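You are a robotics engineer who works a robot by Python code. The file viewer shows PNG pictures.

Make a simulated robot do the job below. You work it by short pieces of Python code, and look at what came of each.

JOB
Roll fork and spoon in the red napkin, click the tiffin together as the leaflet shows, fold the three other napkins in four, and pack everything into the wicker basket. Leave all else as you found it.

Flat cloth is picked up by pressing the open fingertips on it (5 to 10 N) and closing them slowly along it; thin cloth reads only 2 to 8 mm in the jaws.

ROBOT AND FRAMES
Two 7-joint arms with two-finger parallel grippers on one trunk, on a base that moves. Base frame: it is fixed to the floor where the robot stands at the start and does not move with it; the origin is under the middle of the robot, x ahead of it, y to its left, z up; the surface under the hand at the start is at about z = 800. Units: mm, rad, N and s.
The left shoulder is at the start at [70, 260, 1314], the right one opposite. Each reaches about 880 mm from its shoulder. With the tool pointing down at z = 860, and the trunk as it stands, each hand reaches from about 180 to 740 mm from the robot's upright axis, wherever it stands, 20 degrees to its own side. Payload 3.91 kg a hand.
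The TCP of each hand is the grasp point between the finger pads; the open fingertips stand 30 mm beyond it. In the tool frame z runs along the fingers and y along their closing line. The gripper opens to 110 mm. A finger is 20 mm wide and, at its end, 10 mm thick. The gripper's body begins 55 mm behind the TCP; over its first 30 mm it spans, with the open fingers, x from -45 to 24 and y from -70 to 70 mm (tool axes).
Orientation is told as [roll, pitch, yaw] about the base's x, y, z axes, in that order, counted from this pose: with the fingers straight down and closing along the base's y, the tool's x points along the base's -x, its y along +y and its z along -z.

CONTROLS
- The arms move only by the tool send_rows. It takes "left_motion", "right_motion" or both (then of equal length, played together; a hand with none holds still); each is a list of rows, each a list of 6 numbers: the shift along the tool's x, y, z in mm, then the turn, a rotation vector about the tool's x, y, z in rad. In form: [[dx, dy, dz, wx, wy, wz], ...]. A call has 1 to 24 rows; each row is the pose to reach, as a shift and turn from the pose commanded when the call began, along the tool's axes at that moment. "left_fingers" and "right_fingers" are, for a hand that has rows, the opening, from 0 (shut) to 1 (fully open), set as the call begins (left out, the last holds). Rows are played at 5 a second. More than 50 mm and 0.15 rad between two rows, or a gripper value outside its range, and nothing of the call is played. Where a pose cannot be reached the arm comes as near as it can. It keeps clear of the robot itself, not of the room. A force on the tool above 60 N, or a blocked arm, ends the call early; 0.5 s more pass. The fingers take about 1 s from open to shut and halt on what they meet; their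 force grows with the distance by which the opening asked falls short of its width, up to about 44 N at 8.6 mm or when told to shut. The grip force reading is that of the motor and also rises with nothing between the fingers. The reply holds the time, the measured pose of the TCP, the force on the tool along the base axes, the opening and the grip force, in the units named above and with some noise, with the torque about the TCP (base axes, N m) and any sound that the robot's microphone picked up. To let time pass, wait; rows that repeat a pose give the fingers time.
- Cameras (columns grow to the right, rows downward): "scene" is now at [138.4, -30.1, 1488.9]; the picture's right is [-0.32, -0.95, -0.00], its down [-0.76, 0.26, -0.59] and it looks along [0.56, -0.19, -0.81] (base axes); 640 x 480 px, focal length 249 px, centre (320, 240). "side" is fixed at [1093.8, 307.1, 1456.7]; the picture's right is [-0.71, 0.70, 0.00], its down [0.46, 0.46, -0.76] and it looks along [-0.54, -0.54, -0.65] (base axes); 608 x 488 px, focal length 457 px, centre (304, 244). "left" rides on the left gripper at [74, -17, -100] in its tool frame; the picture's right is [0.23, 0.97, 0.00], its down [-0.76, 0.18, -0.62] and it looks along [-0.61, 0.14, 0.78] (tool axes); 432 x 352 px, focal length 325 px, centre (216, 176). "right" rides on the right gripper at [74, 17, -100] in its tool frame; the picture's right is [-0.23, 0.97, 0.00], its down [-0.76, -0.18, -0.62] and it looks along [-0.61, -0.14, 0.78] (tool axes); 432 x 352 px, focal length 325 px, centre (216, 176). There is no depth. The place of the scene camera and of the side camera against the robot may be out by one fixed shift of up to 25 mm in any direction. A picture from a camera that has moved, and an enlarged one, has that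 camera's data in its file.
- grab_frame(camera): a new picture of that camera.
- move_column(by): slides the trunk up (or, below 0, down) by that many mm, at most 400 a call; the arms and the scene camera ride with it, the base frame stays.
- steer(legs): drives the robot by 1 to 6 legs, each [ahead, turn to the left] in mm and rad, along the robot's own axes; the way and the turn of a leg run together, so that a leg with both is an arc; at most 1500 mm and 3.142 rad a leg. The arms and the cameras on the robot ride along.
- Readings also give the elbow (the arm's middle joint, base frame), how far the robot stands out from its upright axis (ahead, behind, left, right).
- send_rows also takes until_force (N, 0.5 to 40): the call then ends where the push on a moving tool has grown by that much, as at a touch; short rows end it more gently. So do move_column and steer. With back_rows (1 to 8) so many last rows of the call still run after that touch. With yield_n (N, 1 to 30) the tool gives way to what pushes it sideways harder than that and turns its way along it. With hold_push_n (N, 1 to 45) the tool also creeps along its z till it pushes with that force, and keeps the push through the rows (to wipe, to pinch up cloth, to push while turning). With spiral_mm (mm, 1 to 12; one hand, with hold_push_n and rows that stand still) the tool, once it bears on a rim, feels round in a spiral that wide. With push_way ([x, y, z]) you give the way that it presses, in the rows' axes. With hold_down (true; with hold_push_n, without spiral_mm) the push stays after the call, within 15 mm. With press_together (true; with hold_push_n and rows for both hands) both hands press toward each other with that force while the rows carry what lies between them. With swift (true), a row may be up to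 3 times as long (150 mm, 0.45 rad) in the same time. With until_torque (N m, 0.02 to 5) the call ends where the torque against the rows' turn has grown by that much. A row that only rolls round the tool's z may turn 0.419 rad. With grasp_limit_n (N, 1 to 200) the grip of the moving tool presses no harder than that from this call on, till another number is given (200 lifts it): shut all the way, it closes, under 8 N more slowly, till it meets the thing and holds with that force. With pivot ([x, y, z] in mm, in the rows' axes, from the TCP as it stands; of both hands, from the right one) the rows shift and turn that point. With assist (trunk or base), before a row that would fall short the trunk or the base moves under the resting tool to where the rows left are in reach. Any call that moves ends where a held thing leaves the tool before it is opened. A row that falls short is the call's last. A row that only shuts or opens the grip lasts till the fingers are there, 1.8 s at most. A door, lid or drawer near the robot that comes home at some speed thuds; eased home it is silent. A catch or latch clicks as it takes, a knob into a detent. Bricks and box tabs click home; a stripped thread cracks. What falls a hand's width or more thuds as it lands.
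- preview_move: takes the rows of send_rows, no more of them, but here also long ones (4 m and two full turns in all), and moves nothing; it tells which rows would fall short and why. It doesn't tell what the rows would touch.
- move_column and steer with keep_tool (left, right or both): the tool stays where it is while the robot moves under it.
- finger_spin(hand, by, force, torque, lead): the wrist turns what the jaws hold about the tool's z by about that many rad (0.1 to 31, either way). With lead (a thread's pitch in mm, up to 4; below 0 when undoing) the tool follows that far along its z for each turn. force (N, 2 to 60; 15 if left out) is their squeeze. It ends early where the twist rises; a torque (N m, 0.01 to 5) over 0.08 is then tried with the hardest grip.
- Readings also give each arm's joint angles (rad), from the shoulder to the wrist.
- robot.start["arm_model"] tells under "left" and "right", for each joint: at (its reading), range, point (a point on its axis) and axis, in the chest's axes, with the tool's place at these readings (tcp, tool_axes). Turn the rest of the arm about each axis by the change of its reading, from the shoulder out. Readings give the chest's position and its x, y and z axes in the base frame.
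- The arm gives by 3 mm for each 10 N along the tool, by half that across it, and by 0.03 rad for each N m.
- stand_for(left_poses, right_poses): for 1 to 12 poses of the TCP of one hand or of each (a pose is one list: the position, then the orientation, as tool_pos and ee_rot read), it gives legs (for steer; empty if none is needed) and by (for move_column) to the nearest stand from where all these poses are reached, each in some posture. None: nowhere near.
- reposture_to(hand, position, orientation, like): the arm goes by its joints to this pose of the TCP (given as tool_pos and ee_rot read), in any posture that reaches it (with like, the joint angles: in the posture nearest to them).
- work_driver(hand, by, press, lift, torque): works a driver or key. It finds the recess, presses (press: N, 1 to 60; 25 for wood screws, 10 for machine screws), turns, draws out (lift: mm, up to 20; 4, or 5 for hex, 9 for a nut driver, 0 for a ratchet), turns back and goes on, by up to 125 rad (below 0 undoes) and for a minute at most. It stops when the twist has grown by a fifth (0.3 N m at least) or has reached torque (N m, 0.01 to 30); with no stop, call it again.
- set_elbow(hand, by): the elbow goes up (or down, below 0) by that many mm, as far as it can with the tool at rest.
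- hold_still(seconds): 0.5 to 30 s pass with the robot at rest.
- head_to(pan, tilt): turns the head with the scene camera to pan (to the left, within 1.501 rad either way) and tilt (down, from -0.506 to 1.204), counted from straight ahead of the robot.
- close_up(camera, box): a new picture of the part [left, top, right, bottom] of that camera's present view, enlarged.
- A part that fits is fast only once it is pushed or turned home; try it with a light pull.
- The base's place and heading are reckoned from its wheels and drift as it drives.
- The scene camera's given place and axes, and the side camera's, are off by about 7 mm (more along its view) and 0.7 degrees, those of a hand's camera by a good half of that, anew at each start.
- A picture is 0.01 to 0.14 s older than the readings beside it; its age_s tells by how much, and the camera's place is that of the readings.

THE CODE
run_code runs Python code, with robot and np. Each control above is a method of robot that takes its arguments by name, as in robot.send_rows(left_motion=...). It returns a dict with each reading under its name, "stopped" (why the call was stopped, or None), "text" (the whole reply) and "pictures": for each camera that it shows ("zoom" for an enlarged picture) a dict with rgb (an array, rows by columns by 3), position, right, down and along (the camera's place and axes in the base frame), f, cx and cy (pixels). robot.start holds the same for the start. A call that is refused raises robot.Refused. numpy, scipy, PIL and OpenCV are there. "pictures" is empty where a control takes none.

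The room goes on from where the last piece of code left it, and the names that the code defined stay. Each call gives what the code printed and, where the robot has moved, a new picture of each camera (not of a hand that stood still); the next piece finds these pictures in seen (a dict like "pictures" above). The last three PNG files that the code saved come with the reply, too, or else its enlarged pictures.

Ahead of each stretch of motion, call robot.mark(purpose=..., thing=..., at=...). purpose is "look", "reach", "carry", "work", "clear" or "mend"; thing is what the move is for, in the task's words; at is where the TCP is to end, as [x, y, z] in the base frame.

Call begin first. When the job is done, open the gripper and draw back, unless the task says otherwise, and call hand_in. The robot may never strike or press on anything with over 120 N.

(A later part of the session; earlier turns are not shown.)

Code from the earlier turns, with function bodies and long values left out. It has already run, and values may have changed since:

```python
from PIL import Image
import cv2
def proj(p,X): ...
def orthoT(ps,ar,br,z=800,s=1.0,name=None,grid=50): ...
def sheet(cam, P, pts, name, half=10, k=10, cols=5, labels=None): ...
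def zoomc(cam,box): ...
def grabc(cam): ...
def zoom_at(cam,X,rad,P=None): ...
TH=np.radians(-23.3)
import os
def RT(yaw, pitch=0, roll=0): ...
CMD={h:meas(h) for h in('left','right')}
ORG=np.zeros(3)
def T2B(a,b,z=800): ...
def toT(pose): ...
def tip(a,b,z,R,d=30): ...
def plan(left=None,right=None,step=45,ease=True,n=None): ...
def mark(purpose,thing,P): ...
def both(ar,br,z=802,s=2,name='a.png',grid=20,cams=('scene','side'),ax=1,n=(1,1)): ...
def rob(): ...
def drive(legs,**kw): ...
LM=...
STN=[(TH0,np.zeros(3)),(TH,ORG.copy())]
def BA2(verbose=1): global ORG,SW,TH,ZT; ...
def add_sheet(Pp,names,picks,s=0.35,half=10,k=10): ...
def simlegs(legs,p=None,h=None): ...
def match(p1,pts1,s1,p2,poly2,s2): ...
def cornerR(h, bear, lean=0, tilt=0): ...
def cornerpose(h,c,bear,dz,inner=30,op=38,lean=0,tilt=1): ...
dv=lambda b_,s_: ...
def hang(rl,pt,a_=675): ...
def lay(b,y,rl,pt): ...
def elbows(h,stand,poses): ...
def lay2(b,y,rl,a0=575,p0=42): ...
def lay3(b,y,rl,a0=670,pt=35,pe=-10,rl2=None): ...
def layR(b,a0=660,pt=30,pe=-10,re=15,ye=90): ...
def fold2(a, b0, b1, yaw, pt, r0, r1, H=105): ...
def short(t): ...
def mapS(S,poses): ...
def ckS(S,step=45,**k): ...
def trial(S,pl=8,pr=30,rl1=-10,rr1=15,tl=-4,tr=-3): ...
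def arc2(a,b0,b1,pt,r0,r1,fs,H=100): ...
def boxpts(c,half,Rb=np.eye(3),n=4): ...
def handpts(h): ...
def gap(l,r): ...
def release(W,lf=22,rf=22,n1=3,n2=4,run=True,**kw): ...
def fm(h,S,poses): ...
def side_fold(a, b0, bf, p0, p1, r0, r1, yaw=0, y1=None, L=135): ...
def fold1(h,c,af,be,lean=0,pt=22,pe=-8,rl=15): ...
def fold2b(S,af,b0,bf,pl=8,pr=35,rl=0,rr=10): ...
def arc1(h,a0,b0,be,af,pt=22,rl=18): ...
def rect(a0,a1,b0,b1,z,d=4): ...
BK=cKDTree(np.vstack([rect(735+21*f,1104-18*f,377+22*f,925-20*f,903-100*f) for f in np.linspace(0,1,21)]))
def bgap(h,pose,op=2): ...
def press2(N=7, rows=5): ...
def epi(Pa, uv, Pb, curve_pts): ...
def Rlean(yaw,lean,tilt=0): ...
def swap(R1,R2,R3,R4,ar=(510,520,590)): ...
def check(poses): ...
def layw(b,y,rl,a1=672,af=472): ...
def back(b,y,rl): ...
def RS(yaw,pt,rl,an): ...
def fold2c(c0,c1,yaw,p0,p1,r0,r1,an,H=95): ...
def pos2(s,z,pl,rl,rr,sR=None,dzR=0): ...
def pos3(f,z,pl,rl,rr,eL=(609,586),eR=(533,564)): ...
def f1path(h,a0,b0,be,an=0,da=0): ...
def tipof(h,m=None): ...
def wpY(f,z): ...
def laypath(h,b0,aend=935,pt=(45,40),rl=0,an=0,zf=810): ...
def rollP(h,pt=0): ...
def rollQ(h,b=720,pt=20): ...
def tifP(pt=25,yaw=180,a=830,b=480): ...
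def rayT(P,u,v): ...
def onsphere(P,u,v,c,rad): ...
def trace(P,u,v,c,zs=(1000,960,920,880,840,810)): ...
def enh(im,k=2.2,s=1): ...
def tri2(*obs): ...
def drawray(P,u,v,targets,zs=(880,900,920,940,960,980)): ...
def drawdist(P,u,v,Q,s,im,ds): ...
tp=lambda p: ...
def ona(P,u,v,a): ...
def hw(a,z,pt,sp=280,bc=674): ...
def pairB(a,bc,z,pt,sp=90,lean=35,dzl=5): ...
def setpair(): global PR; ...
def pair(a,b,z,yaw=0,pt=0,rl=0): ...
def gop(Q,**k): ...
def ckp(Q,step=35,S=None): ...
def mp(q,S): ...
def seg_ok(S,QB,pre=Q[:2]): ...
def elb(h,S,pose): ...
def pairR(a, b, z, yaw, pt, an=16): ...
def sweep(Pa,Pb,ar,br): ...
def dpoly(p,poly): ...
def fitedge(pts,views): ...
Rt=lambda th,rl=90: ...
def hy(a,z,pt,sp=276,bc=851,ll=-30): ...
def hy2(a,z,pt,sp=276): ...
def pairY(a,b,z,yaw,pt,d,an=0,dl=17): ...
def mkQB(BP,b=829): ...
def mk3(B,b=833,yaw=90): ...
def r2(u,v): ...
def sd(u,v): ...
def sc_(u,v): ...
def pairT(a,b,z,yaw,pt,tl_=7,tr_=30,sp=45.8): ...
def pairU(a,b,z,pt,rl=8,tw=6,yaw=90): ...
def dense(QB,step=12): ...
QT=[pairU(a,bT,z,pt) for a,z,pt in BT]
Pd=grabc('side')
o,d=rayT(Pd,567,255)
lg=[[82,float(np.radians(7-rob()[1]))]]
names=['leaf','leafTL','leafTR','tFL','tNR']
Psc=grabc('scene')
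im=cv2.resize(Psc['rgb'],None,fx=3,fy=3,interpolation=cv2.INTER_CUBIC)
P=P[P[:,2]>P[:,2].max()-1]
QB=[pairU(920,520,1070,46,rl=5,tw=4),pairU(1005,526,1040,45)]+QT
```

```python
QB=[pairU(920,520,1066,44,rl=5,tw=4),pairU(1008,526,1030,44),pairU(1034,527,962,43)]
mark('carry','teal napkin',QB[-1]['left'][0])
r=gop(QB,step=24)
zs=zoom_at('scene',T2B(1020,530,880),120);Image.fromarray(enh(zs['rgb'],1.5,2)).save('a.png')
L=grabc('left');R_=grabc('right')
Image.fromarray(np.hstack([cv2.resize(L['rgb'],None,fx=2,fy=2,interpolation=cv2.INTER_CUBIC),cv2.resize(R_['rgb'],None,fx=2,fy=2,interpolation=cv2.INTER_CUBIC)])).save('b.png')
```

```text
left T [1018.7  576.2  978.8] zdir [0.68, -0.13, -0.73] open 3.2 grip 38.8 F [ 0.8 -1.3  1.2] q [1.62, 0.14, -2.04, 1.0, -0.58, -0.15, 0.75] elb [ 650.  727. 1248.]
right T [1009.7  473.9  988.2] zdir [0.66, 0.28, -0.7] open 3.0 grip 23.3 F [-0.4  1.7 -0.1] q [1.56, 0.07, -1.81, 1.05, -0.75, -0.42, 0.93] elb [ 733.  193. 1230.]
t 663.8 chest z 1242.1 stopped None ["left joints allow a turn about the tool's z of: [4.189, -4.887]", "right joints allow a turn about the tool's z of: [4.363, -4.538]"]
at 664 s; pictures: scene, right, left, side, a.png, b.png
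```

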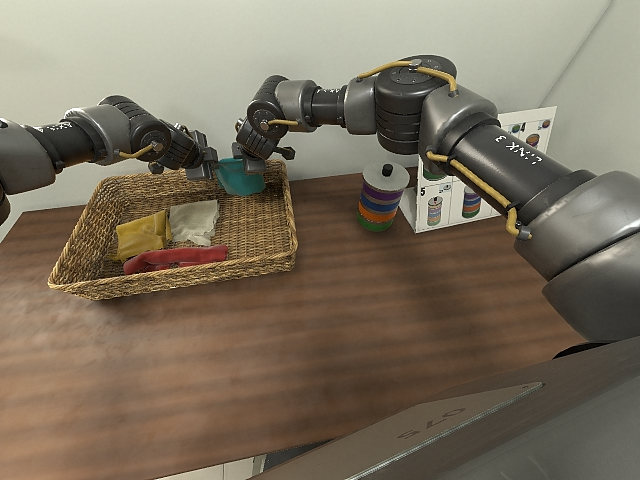

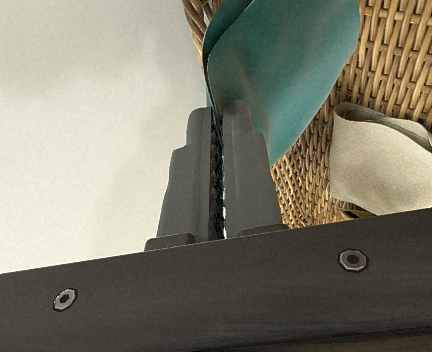

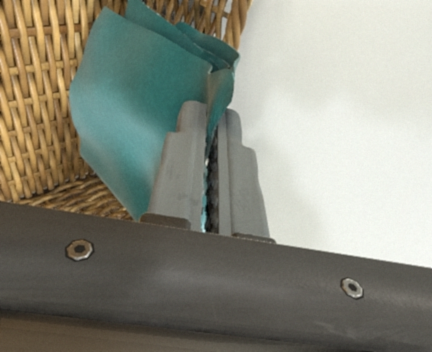

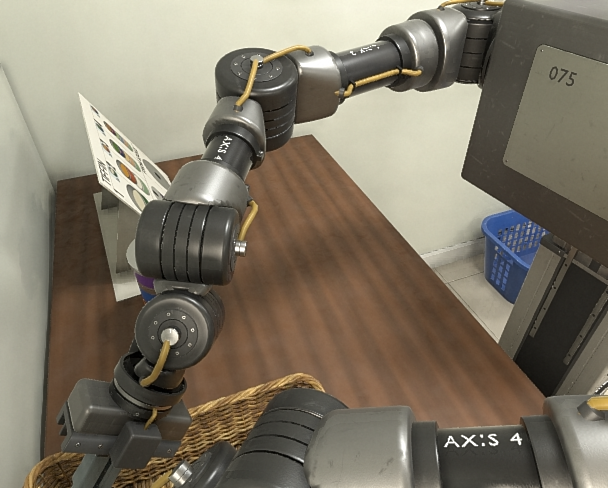

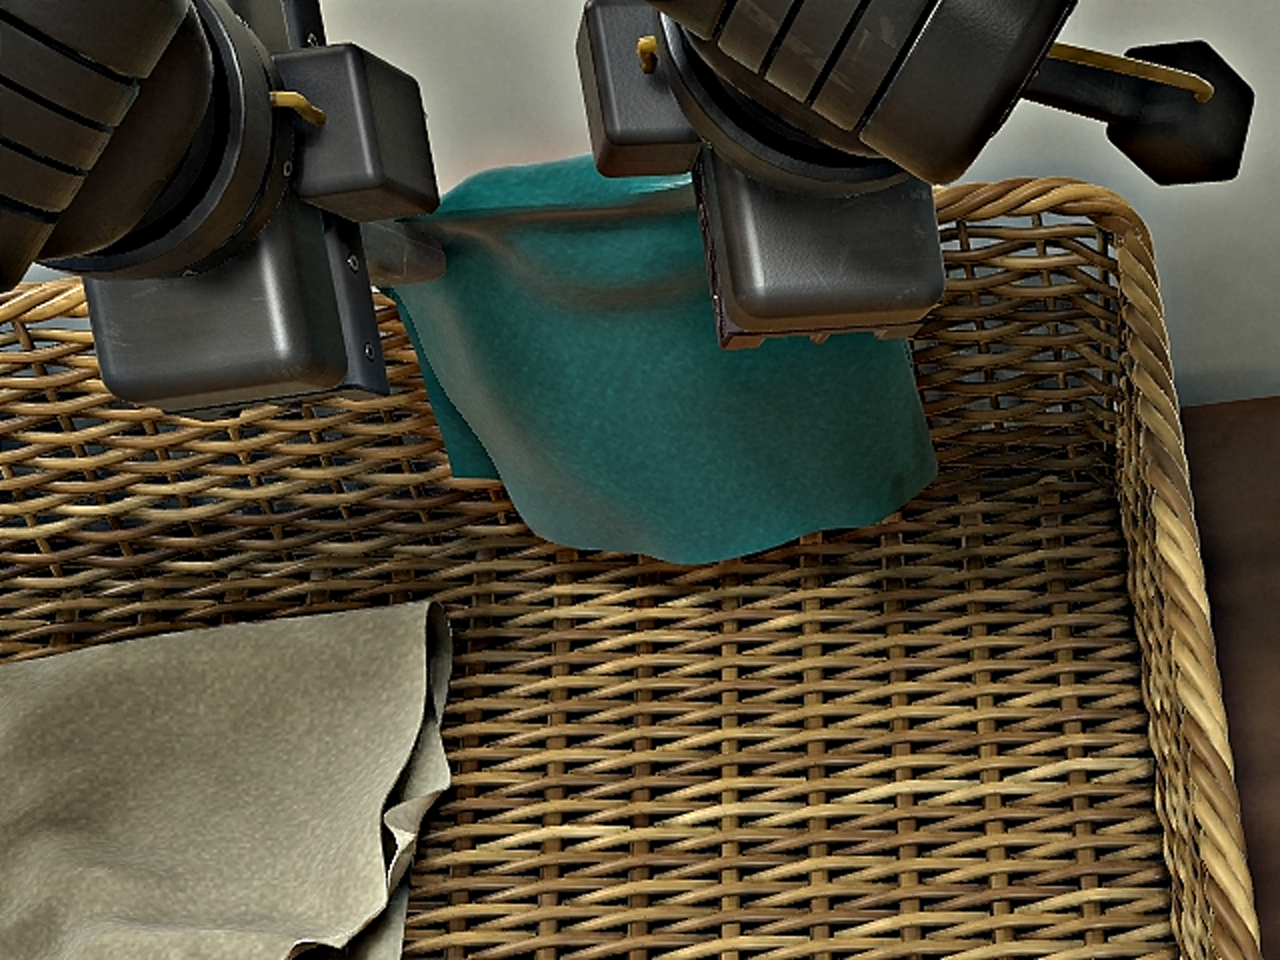

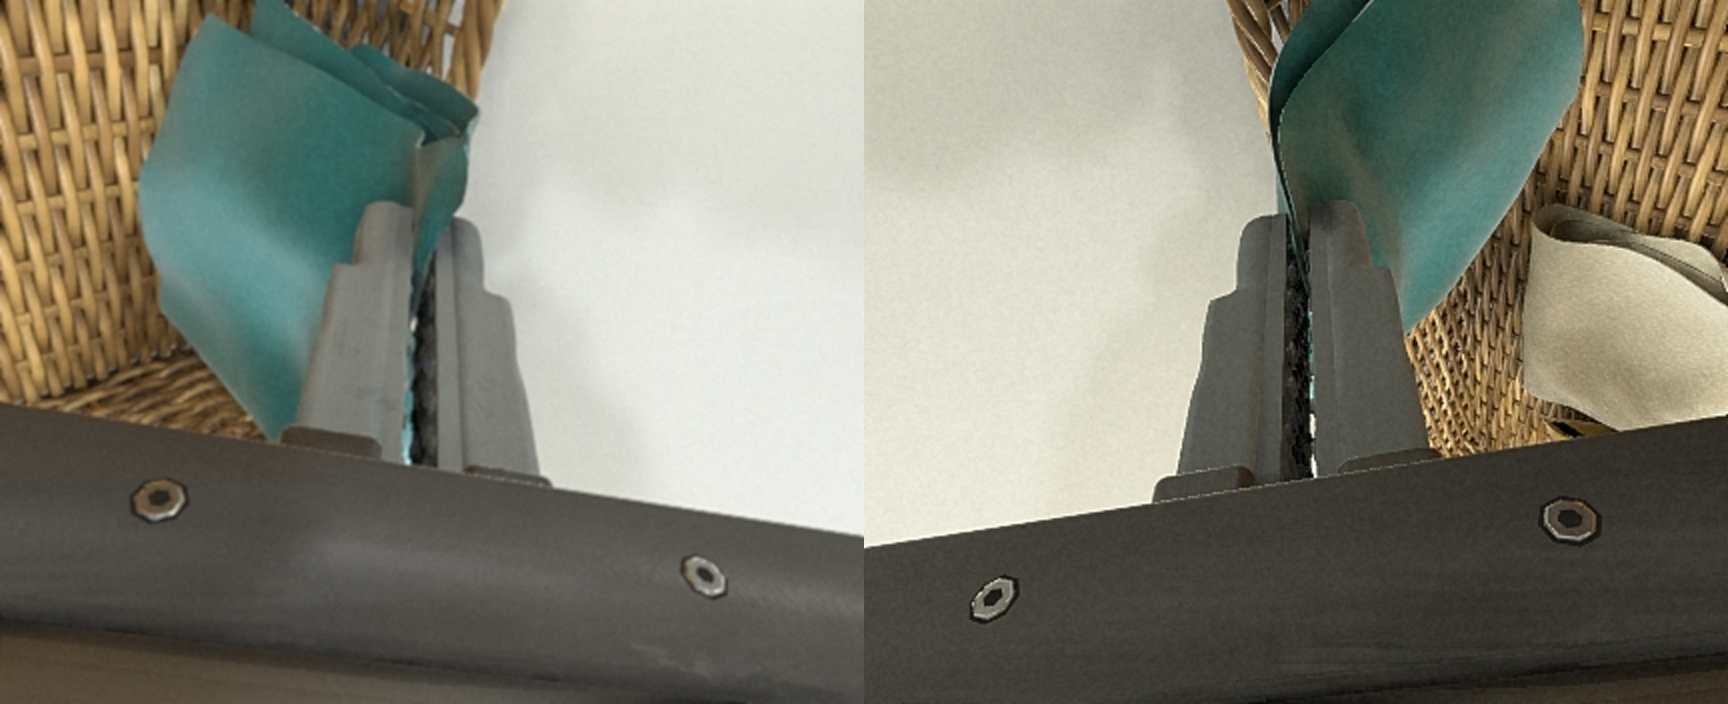

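```python
QB=[pairU(a,527,z,pt) for a,z,pt in[(1036,938,43),(1018,915,38),(990,888,31),(962,862,23),(940,843,16)]]
ps=dense(QB);print(min(bgap('right',toT(p),4) for p in ps['right']),ckp(QB,step=16))
mark('carry','teal napkin',QB[-1]['left'][0])
r=gop(QB,step=16)
zs=zoom_at('scene',T2B(990,530,830),110);Image.fromarray(enh(zs['rgb'],1.5,2)).save('a.png')
L=grabc('left');R_=grabc('right')
Image.fromarray(np.hstack([cv2.resize(L['rgb'],None,fx=2,fy=2,interpolation=cv2.INTER_CUBIC),cv2.resize(R_['rgb'],None,fx=2,fy=2,interpolation=cv2.INTER_CUBIC)])).save('b.png')
```

```text
20 OK
left T [933.6 575.5 866. ] zdir [0.28, -0.12, -0.95] open 3.2 grip 38.4 F [ 0.1 -1.5  0.1] q [1.49, 0.04, -2.04, 0.82, -0.86, 0.17, 0.74] elb [ 653.  694. 1201.]
right T [930.7 472.8 876.6] zdir [0.27, 0.28, -0.92] open 3.0 grip 23.1 F [0.  1.8 0.2] q [1.41, 0.0, -1.74, 0.86, -0.95, -0.09, 0.97] elb [ 722.  218. 1178.]
t 666.9 chest z 1243.8 stopped None ["left joints allow a turn about the tool's z of: [4.189, -5.236]", "right joints allow a turn about the tool's z of: [4.014, -4.538]"]
at 667 s; pictures: scene, right, left, side, a.png, b.png
```

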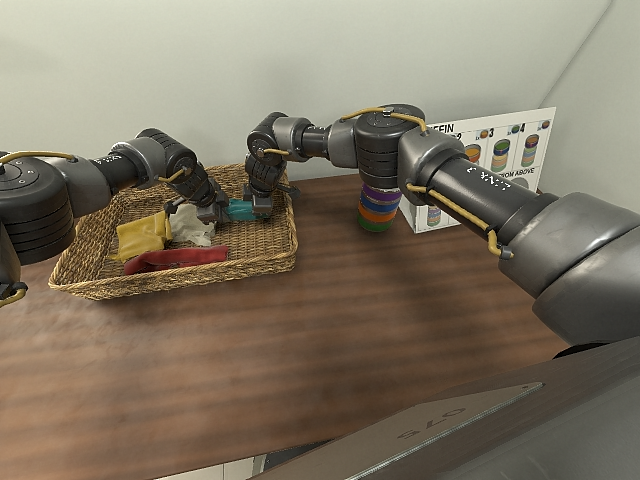

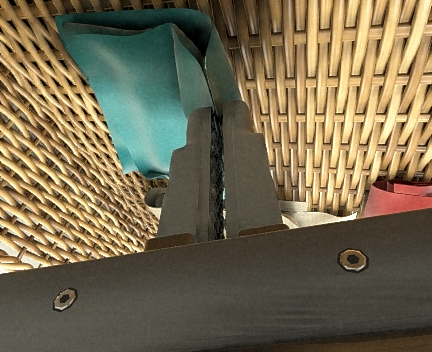

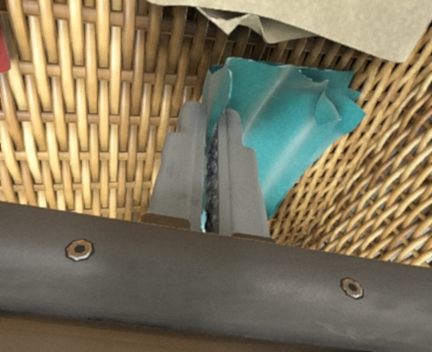

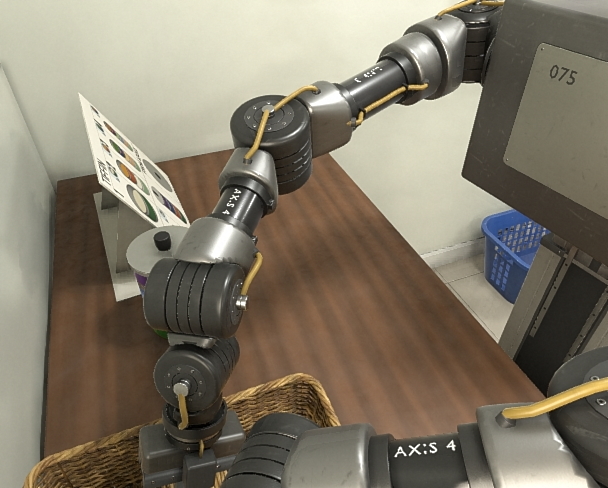

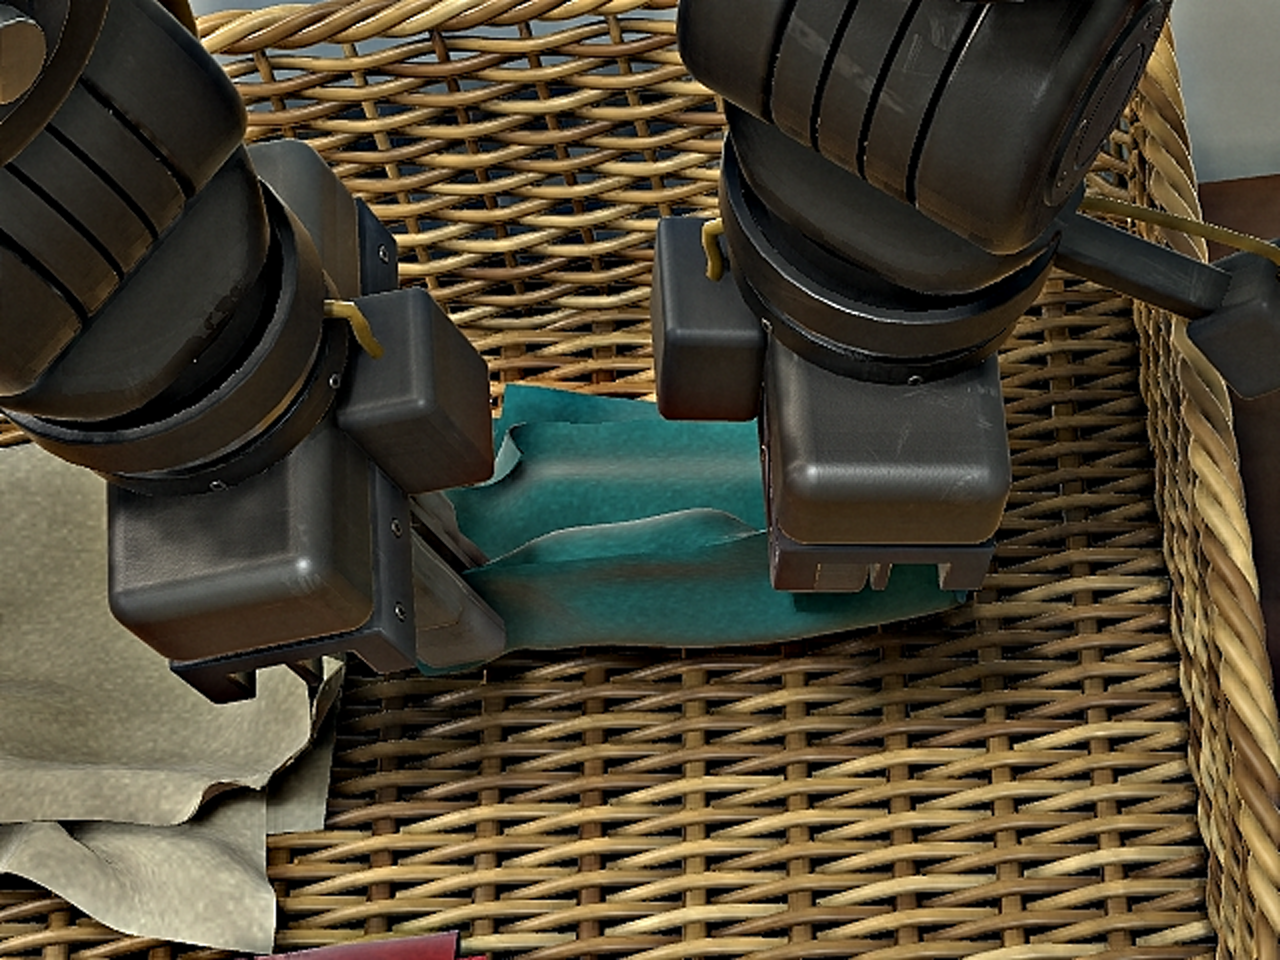

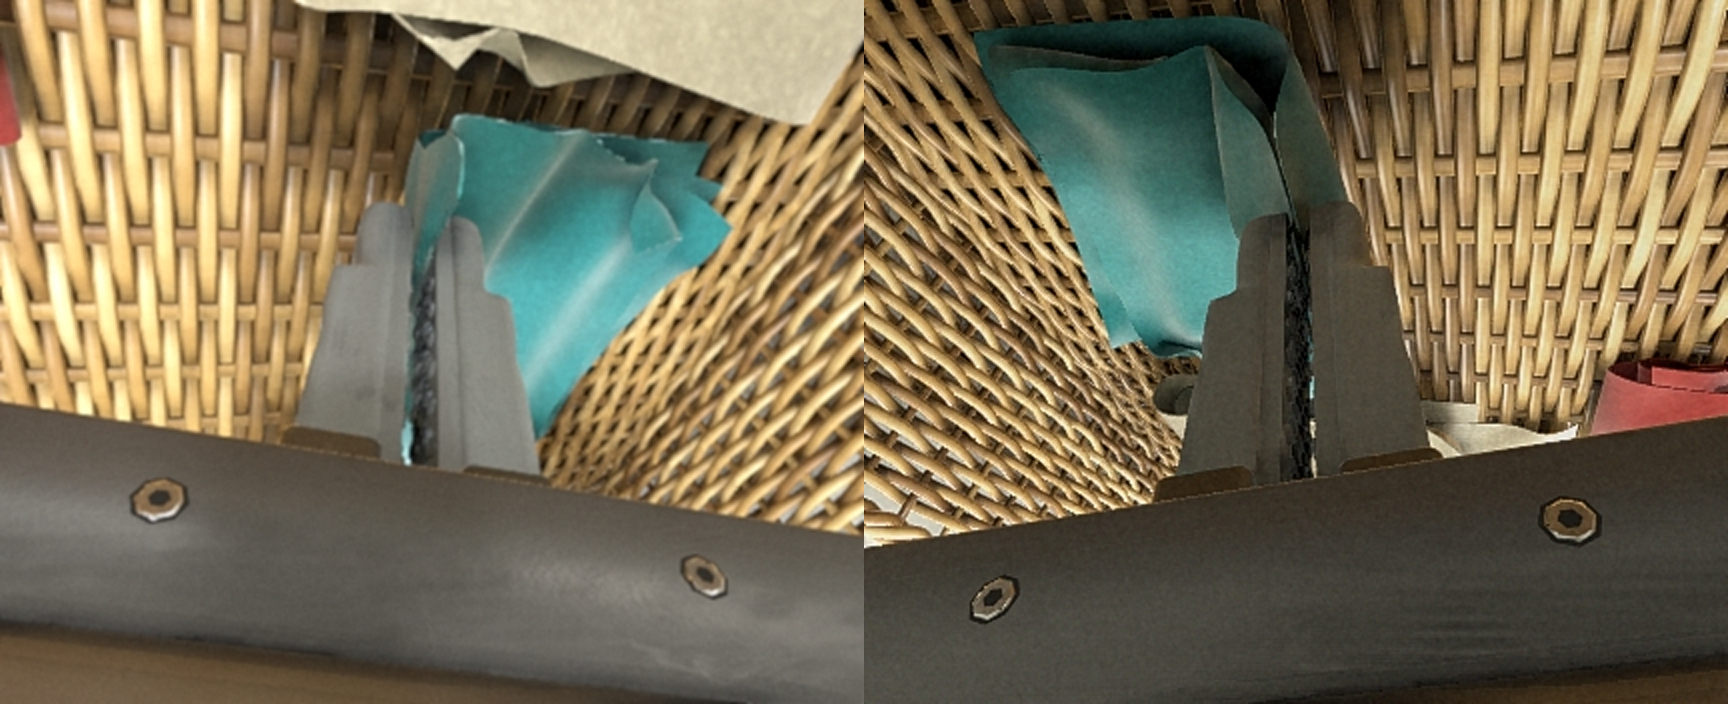

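```python
W=[pairU(932,527,841,15),pairU(893,527,839,11),pairU(882,527,858,11),pairU(878,527,935,12)]
ps=dense(W);print([bgap('right',toT(p),24) for p in ps['right']],min(bgap('left',toT(p),24) for p in ps['left']))
mark('clear','teal napkin',W[-1]['left'][0])
r=release({h:[q[h] for q in W] for h in CMD},lf=24,rf=24,n1=2,n2=8)
zs=zoom_at('scene',T2B(990,530,830),110);Image.fromarray(enh(zs['rgb'],1.5,2)).save('a.png')
L=grabc('left');R_=grabc('right')
Image.fromarray(np.hstack([cv2.resize(L['rgb'],None,fx=2,fy=2,interpolation=cv2.INTER_CUBIC),cv2.resize(R_['rgb'],None,fx=2,fy=2,interpolation=cv2.INTER_CUBIC)])).save('b.png')
```

```text
[20, 20, 21, 23, 33, 44, 55, 66, 74, 83, 88, 91, 93] 59
OK [38.9, 38.9, 39.0, 39.0, 39.0, 39.0, 39.0, 39.0, 39.0, 38.9]
left T [873.  576.4 958.4] zdir [0.2, -0.12, -0.97] open 24.2 grip 0.0 F [-0.1 -0.5  0.3] q [1.71, 0.21, -1.97, 1.29, -1.03, 0.13, 0.96] elb [ 641.  753. 1280.]
right T [870.1 473.7 969.8] zdir [0.2, 0.27, -0.94] open 24.0 grip 0.0 F [-0.1  0.7 -0.1] q [1.56, 0.1, -1.61, 1.25, -1.2, -0.12, 1.26] elb [ 734.  183. 1233.]
t 669.5 chest z 1240.9 stopped None ["left joints allow a turn about the tool's z of: [4.189, -2.269]", "right joints allow a turn about the tool's z of: [1.92, -4.712]"]
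at 669 s; pictures: scene, right, left, side, a.png, b.png
```

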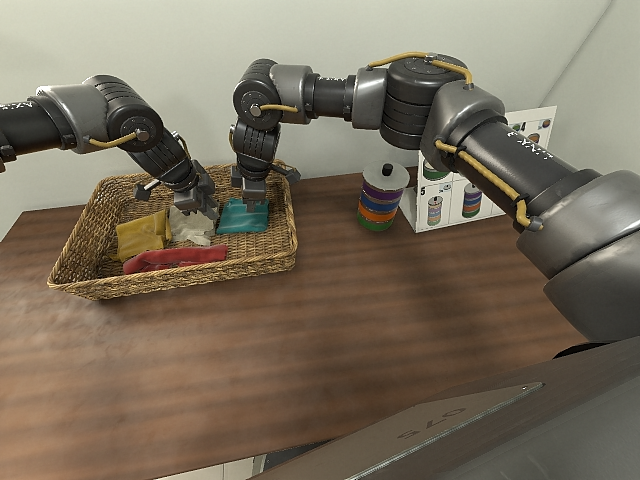

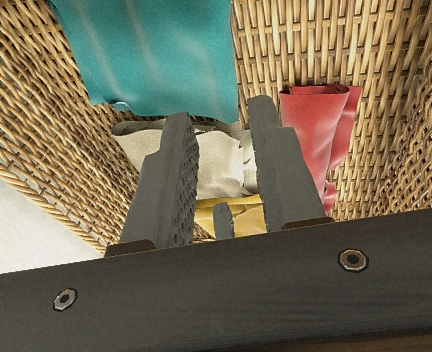

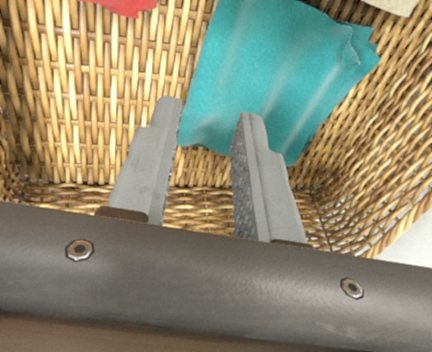

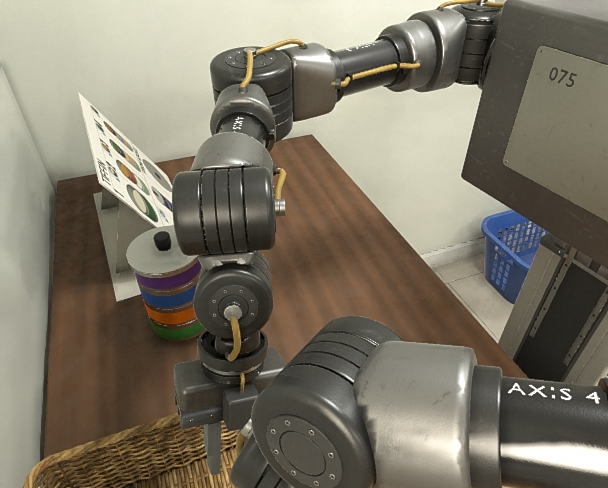

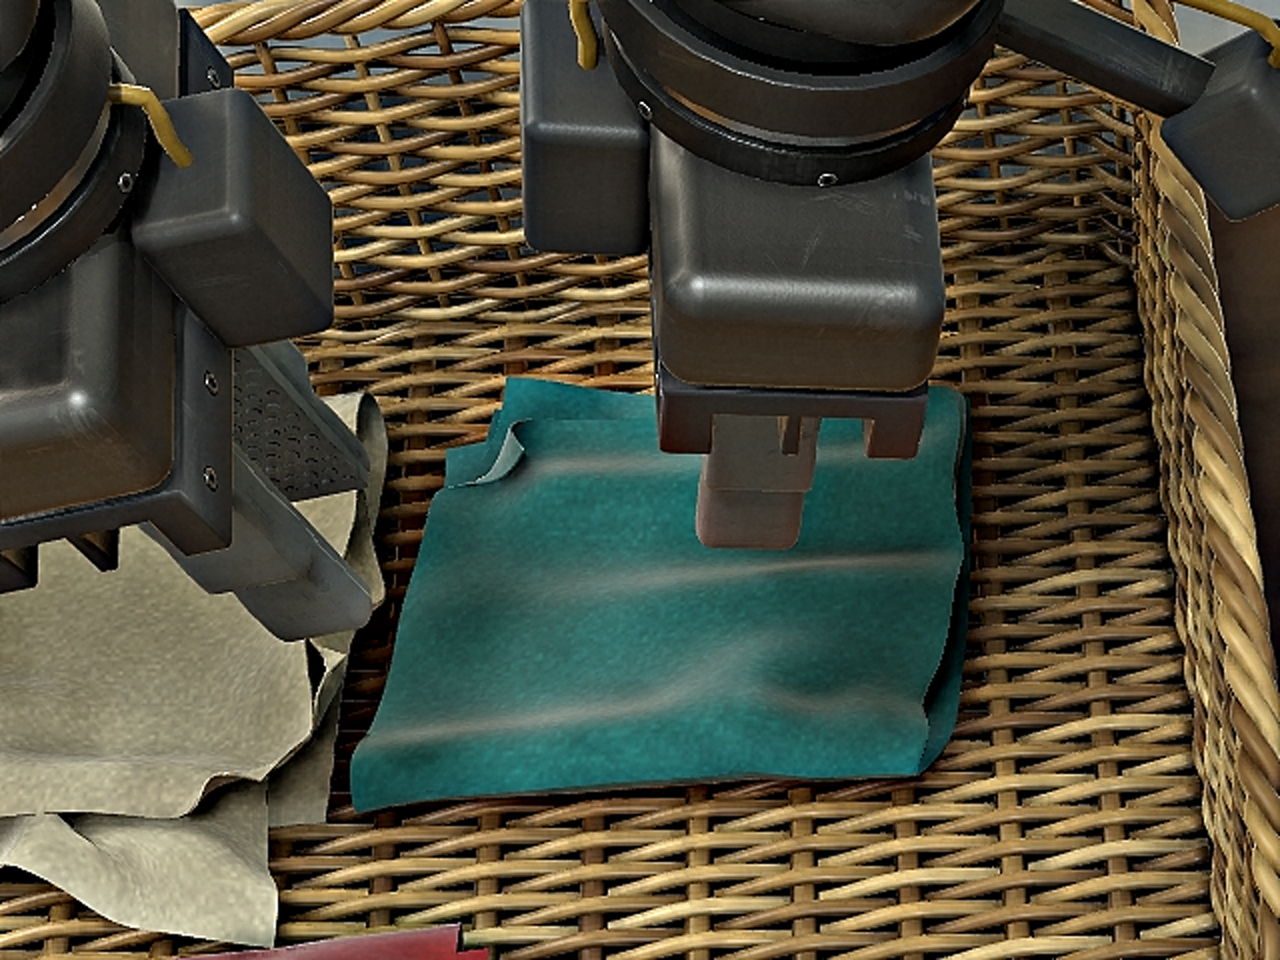

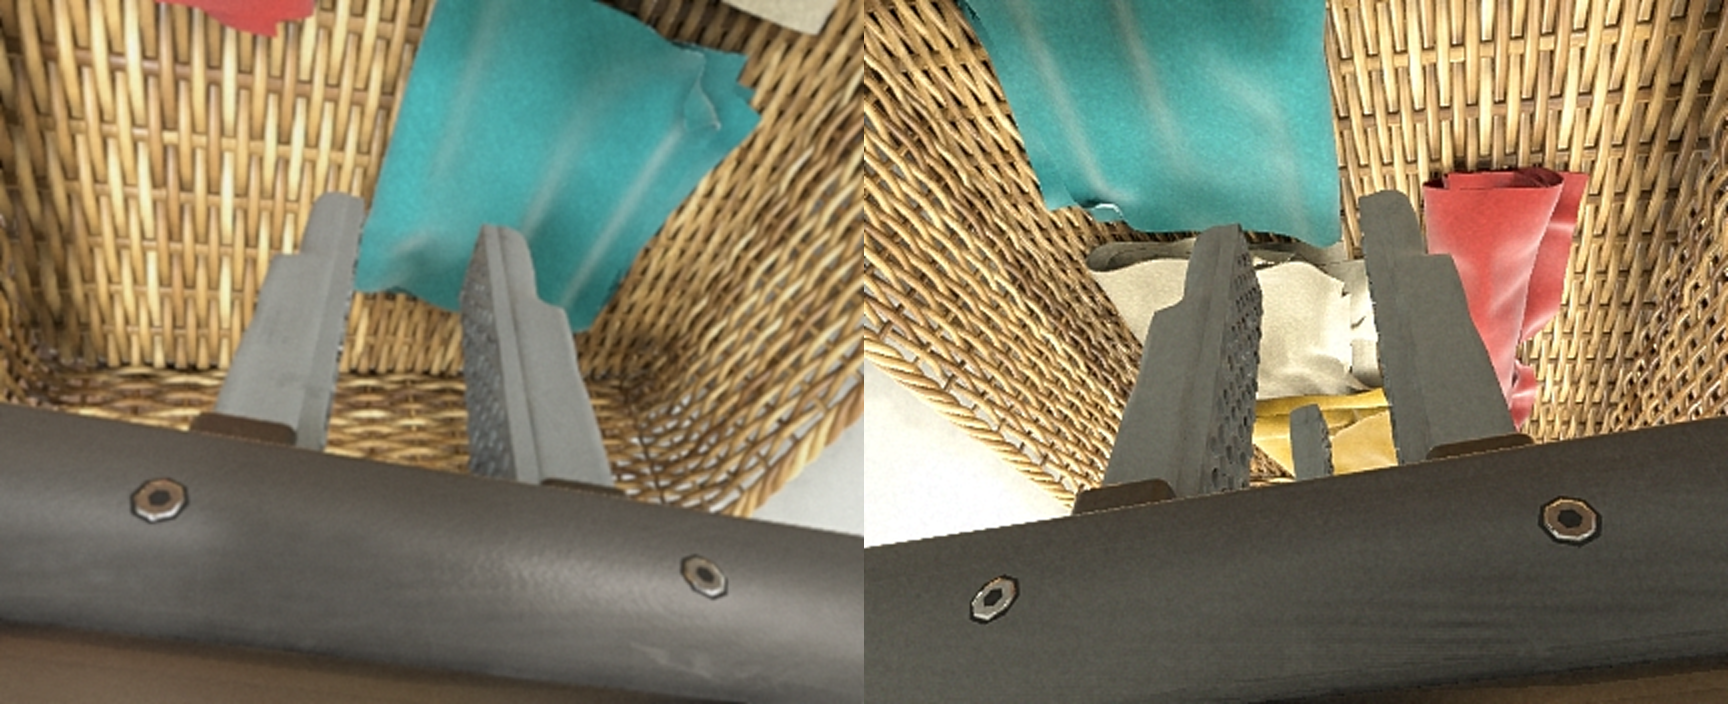

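```python
zr=zoomc('right',[100,100,270,238]);Image.fromarray(enh(zr['rgb'],1.6,3)).save('a.png')
zr2=zoomc('right',[265,70,375,160]);Image.fromarray(enh(zr2['rgb'],1.6,2)).save('b.png')
both((760,1090),(390,720),812,3,'c.png',cams=('scene',))
```

```text
at 669 s; pictures: a.png, b.png, c.png
```

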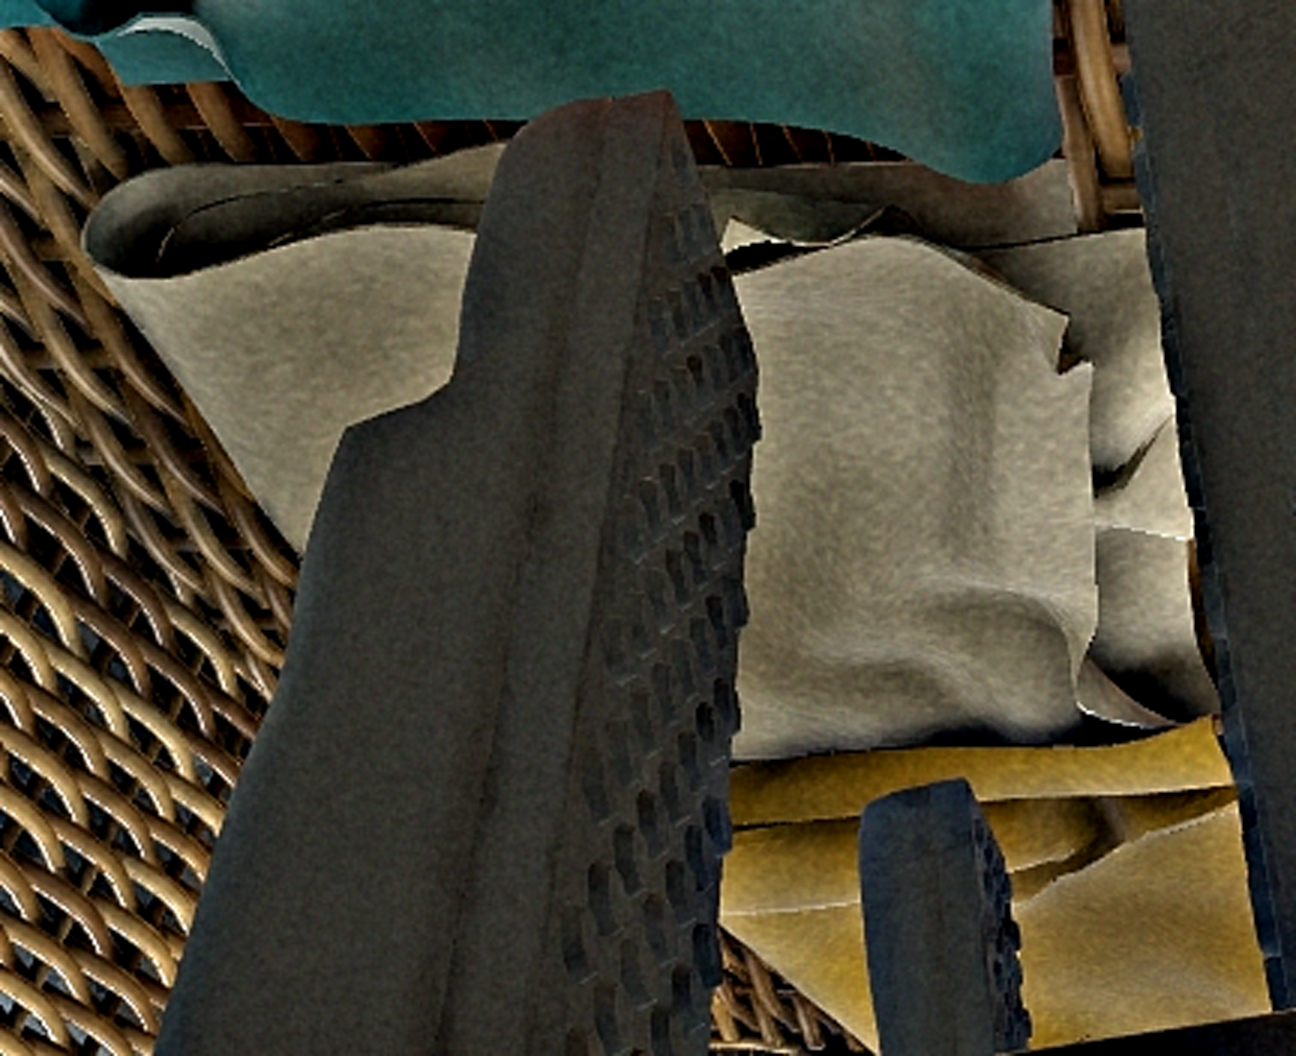

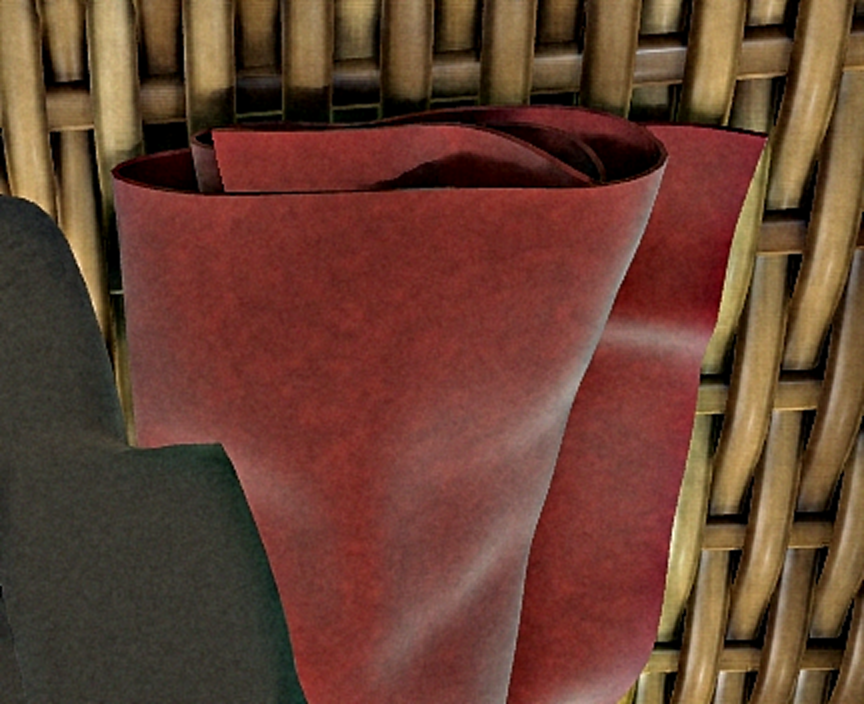

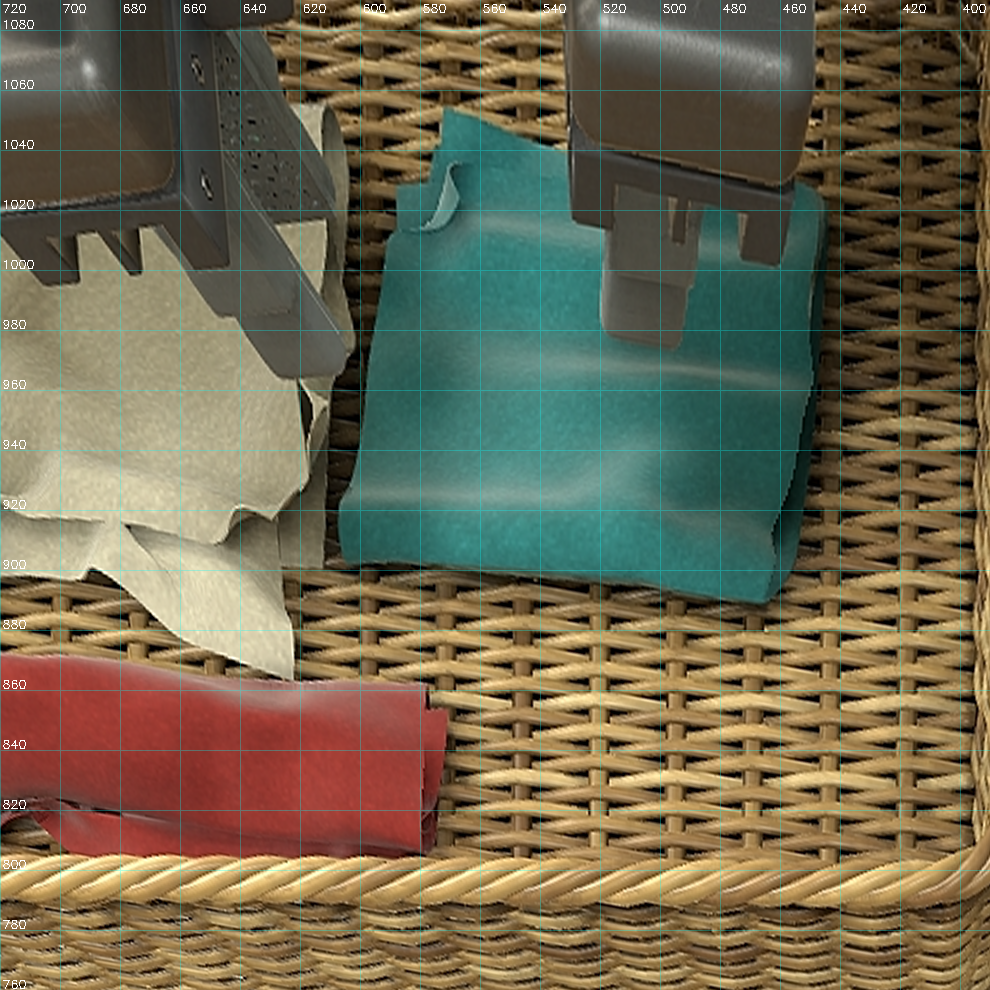

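```python
L=grabc('left');R_=grabc('right')
orthoT(L,(730,930),(380,620),809,4,'t1.png',20);orthoT(R_,(730,930),(380,620),809,4,'t2.png',20)
Image.fromarray(np.hstack([np.array(Image.open('t1.png')),np.array(Image.open('t2.png'))])).save('a.png');os.remove('t1.png');os.remove('t2.png')
zs=zoom_at('scene',T2B(885,120,900),130);zd=zoom_at('side',T2B(885,120,900),130)
Image.fromarray(np.hstack([zs['rgb'],zd['rgb'][:480]])).resize((1872,720)).save('b.png')
```

```text
at 669 s; pictures: a.png, b.png
```

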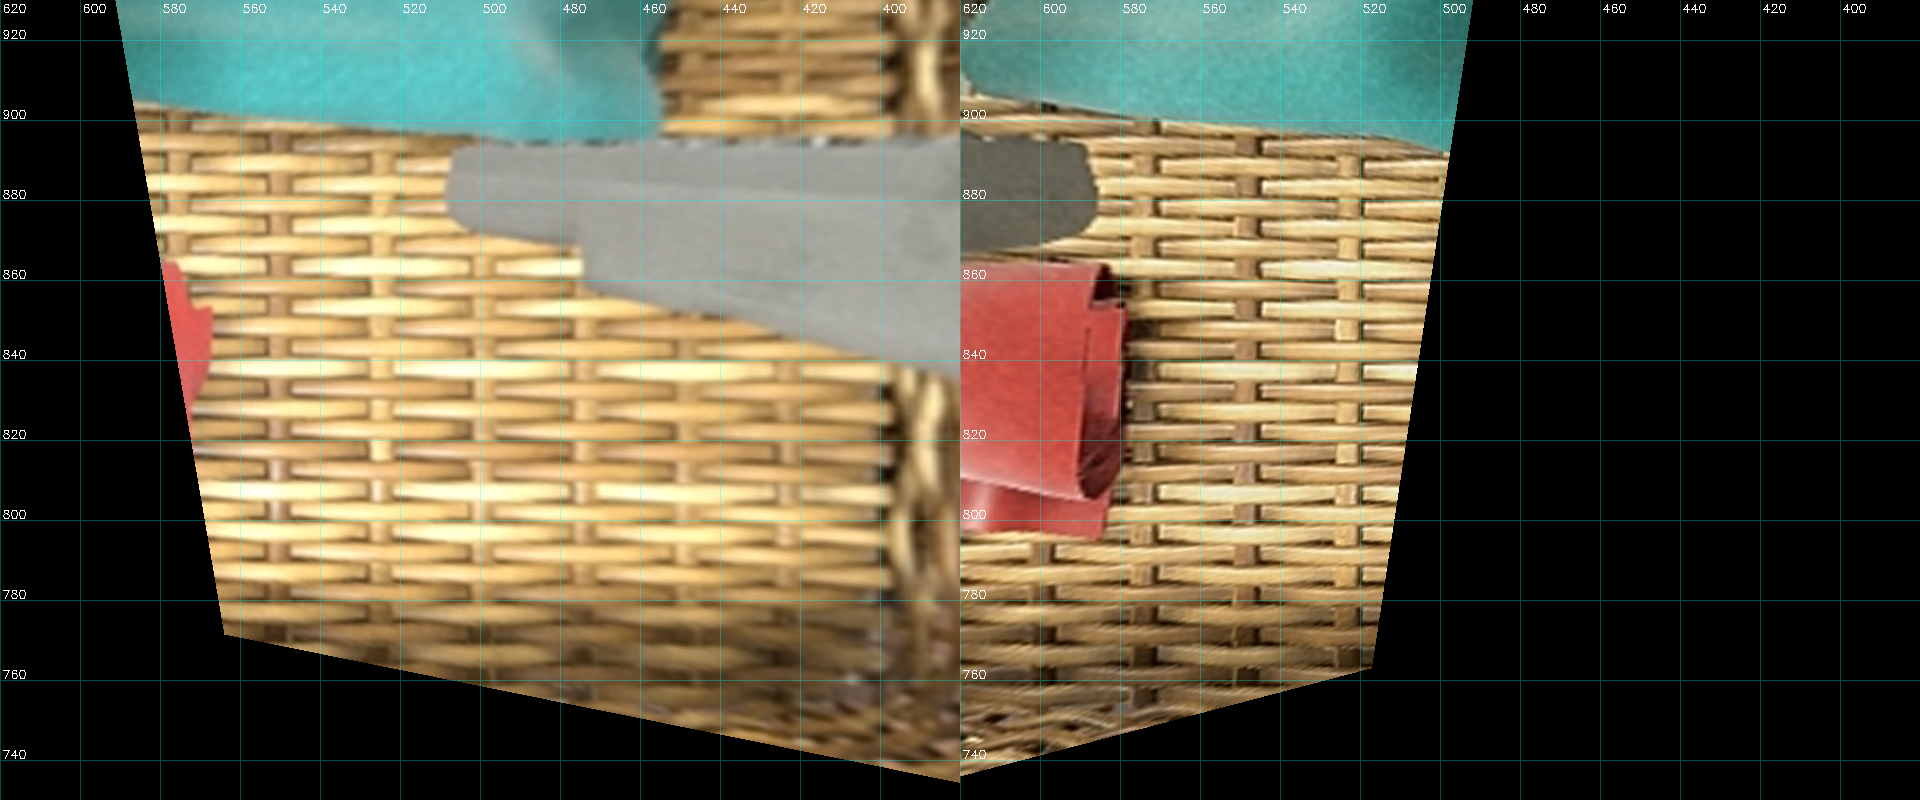

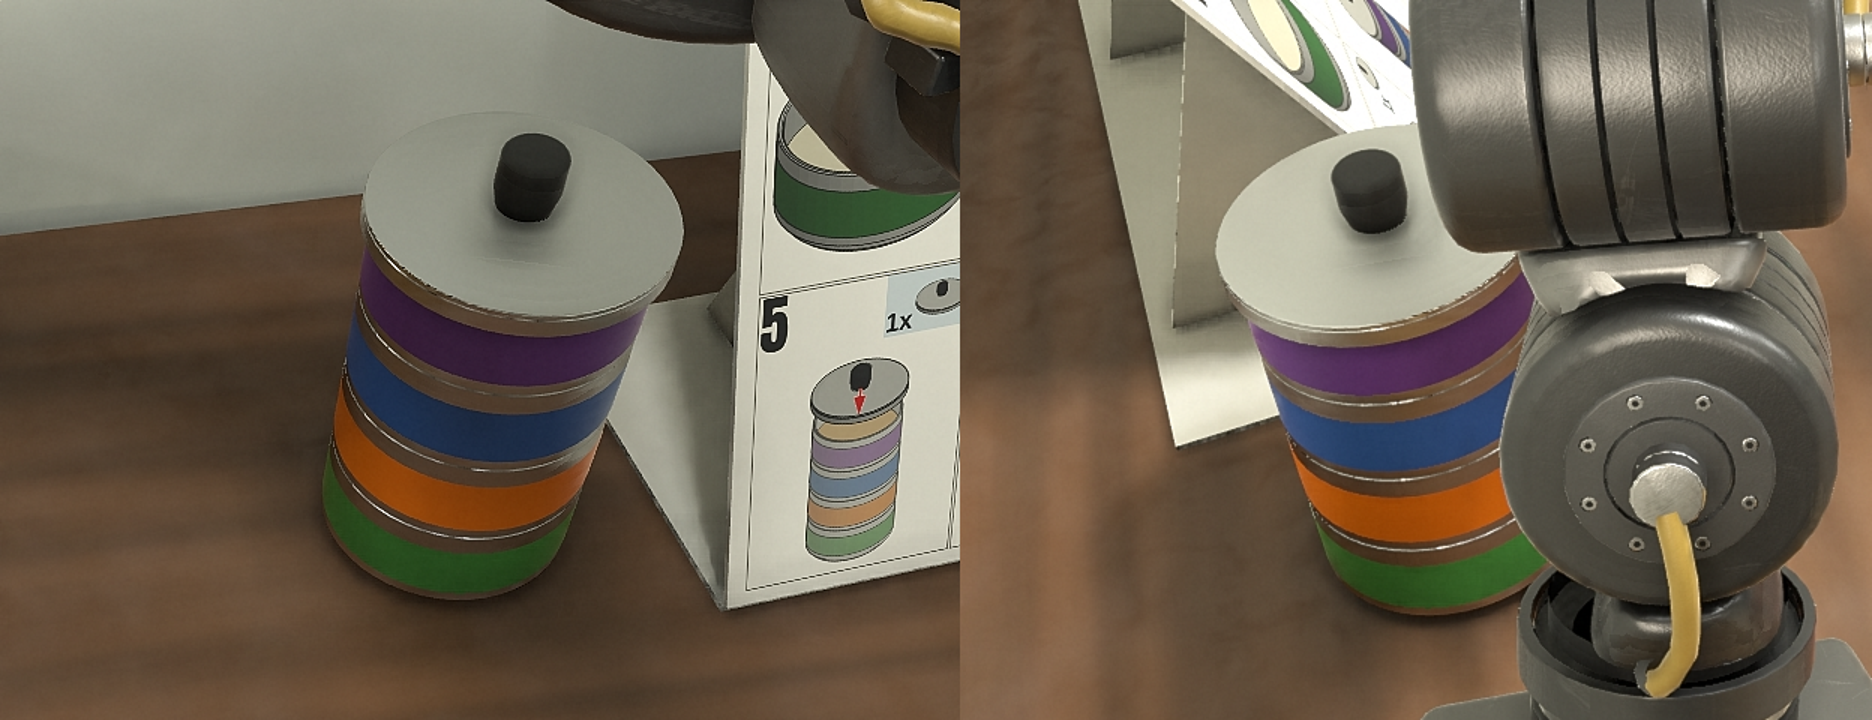

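```python
sx=1872/(640+608)
K=tri2((zs,535/sx,153/1.5),(zd,(1367-640*sx)/sx,170/1.5));print(K)
print(tri2((zs,522/sx,216/1.5),(zd,(1375-640*sx)/sx,225/1.5)))
for yw,rl in((90,0),(90,10),(110,0),(70,0)):
    Rk=RT(yw,0,rl)
    W=[tip(868,450,1000,RT(90,6,12)),tip(872,300,1035,Rk),tip(886,125,1028,Rk),tip(886,120,986,Rk)]
    W2=[tip(850,300,988,Rk),tip(826,487,988,Rk),tip(826,487,852,Rk)]
    print(yw,rl,short(check(plan(right=W,step=35))),short(check(plan(right=W+W2,step=45))),fm('right',(250,378,8.7,1242),W+W2))
```

```text
(array([ 884. ,  121.6, 1004.7]), [0.1, 0.1])
(array([886. , 118.5, 974.7]), [0.9, 0.9])
90 0 OK OK 2222125
90 10 OK OK 2222125
110 0 OK OK 2122125
70 0 OK OK 2122125
at 669 s; pictures: scene, side
```

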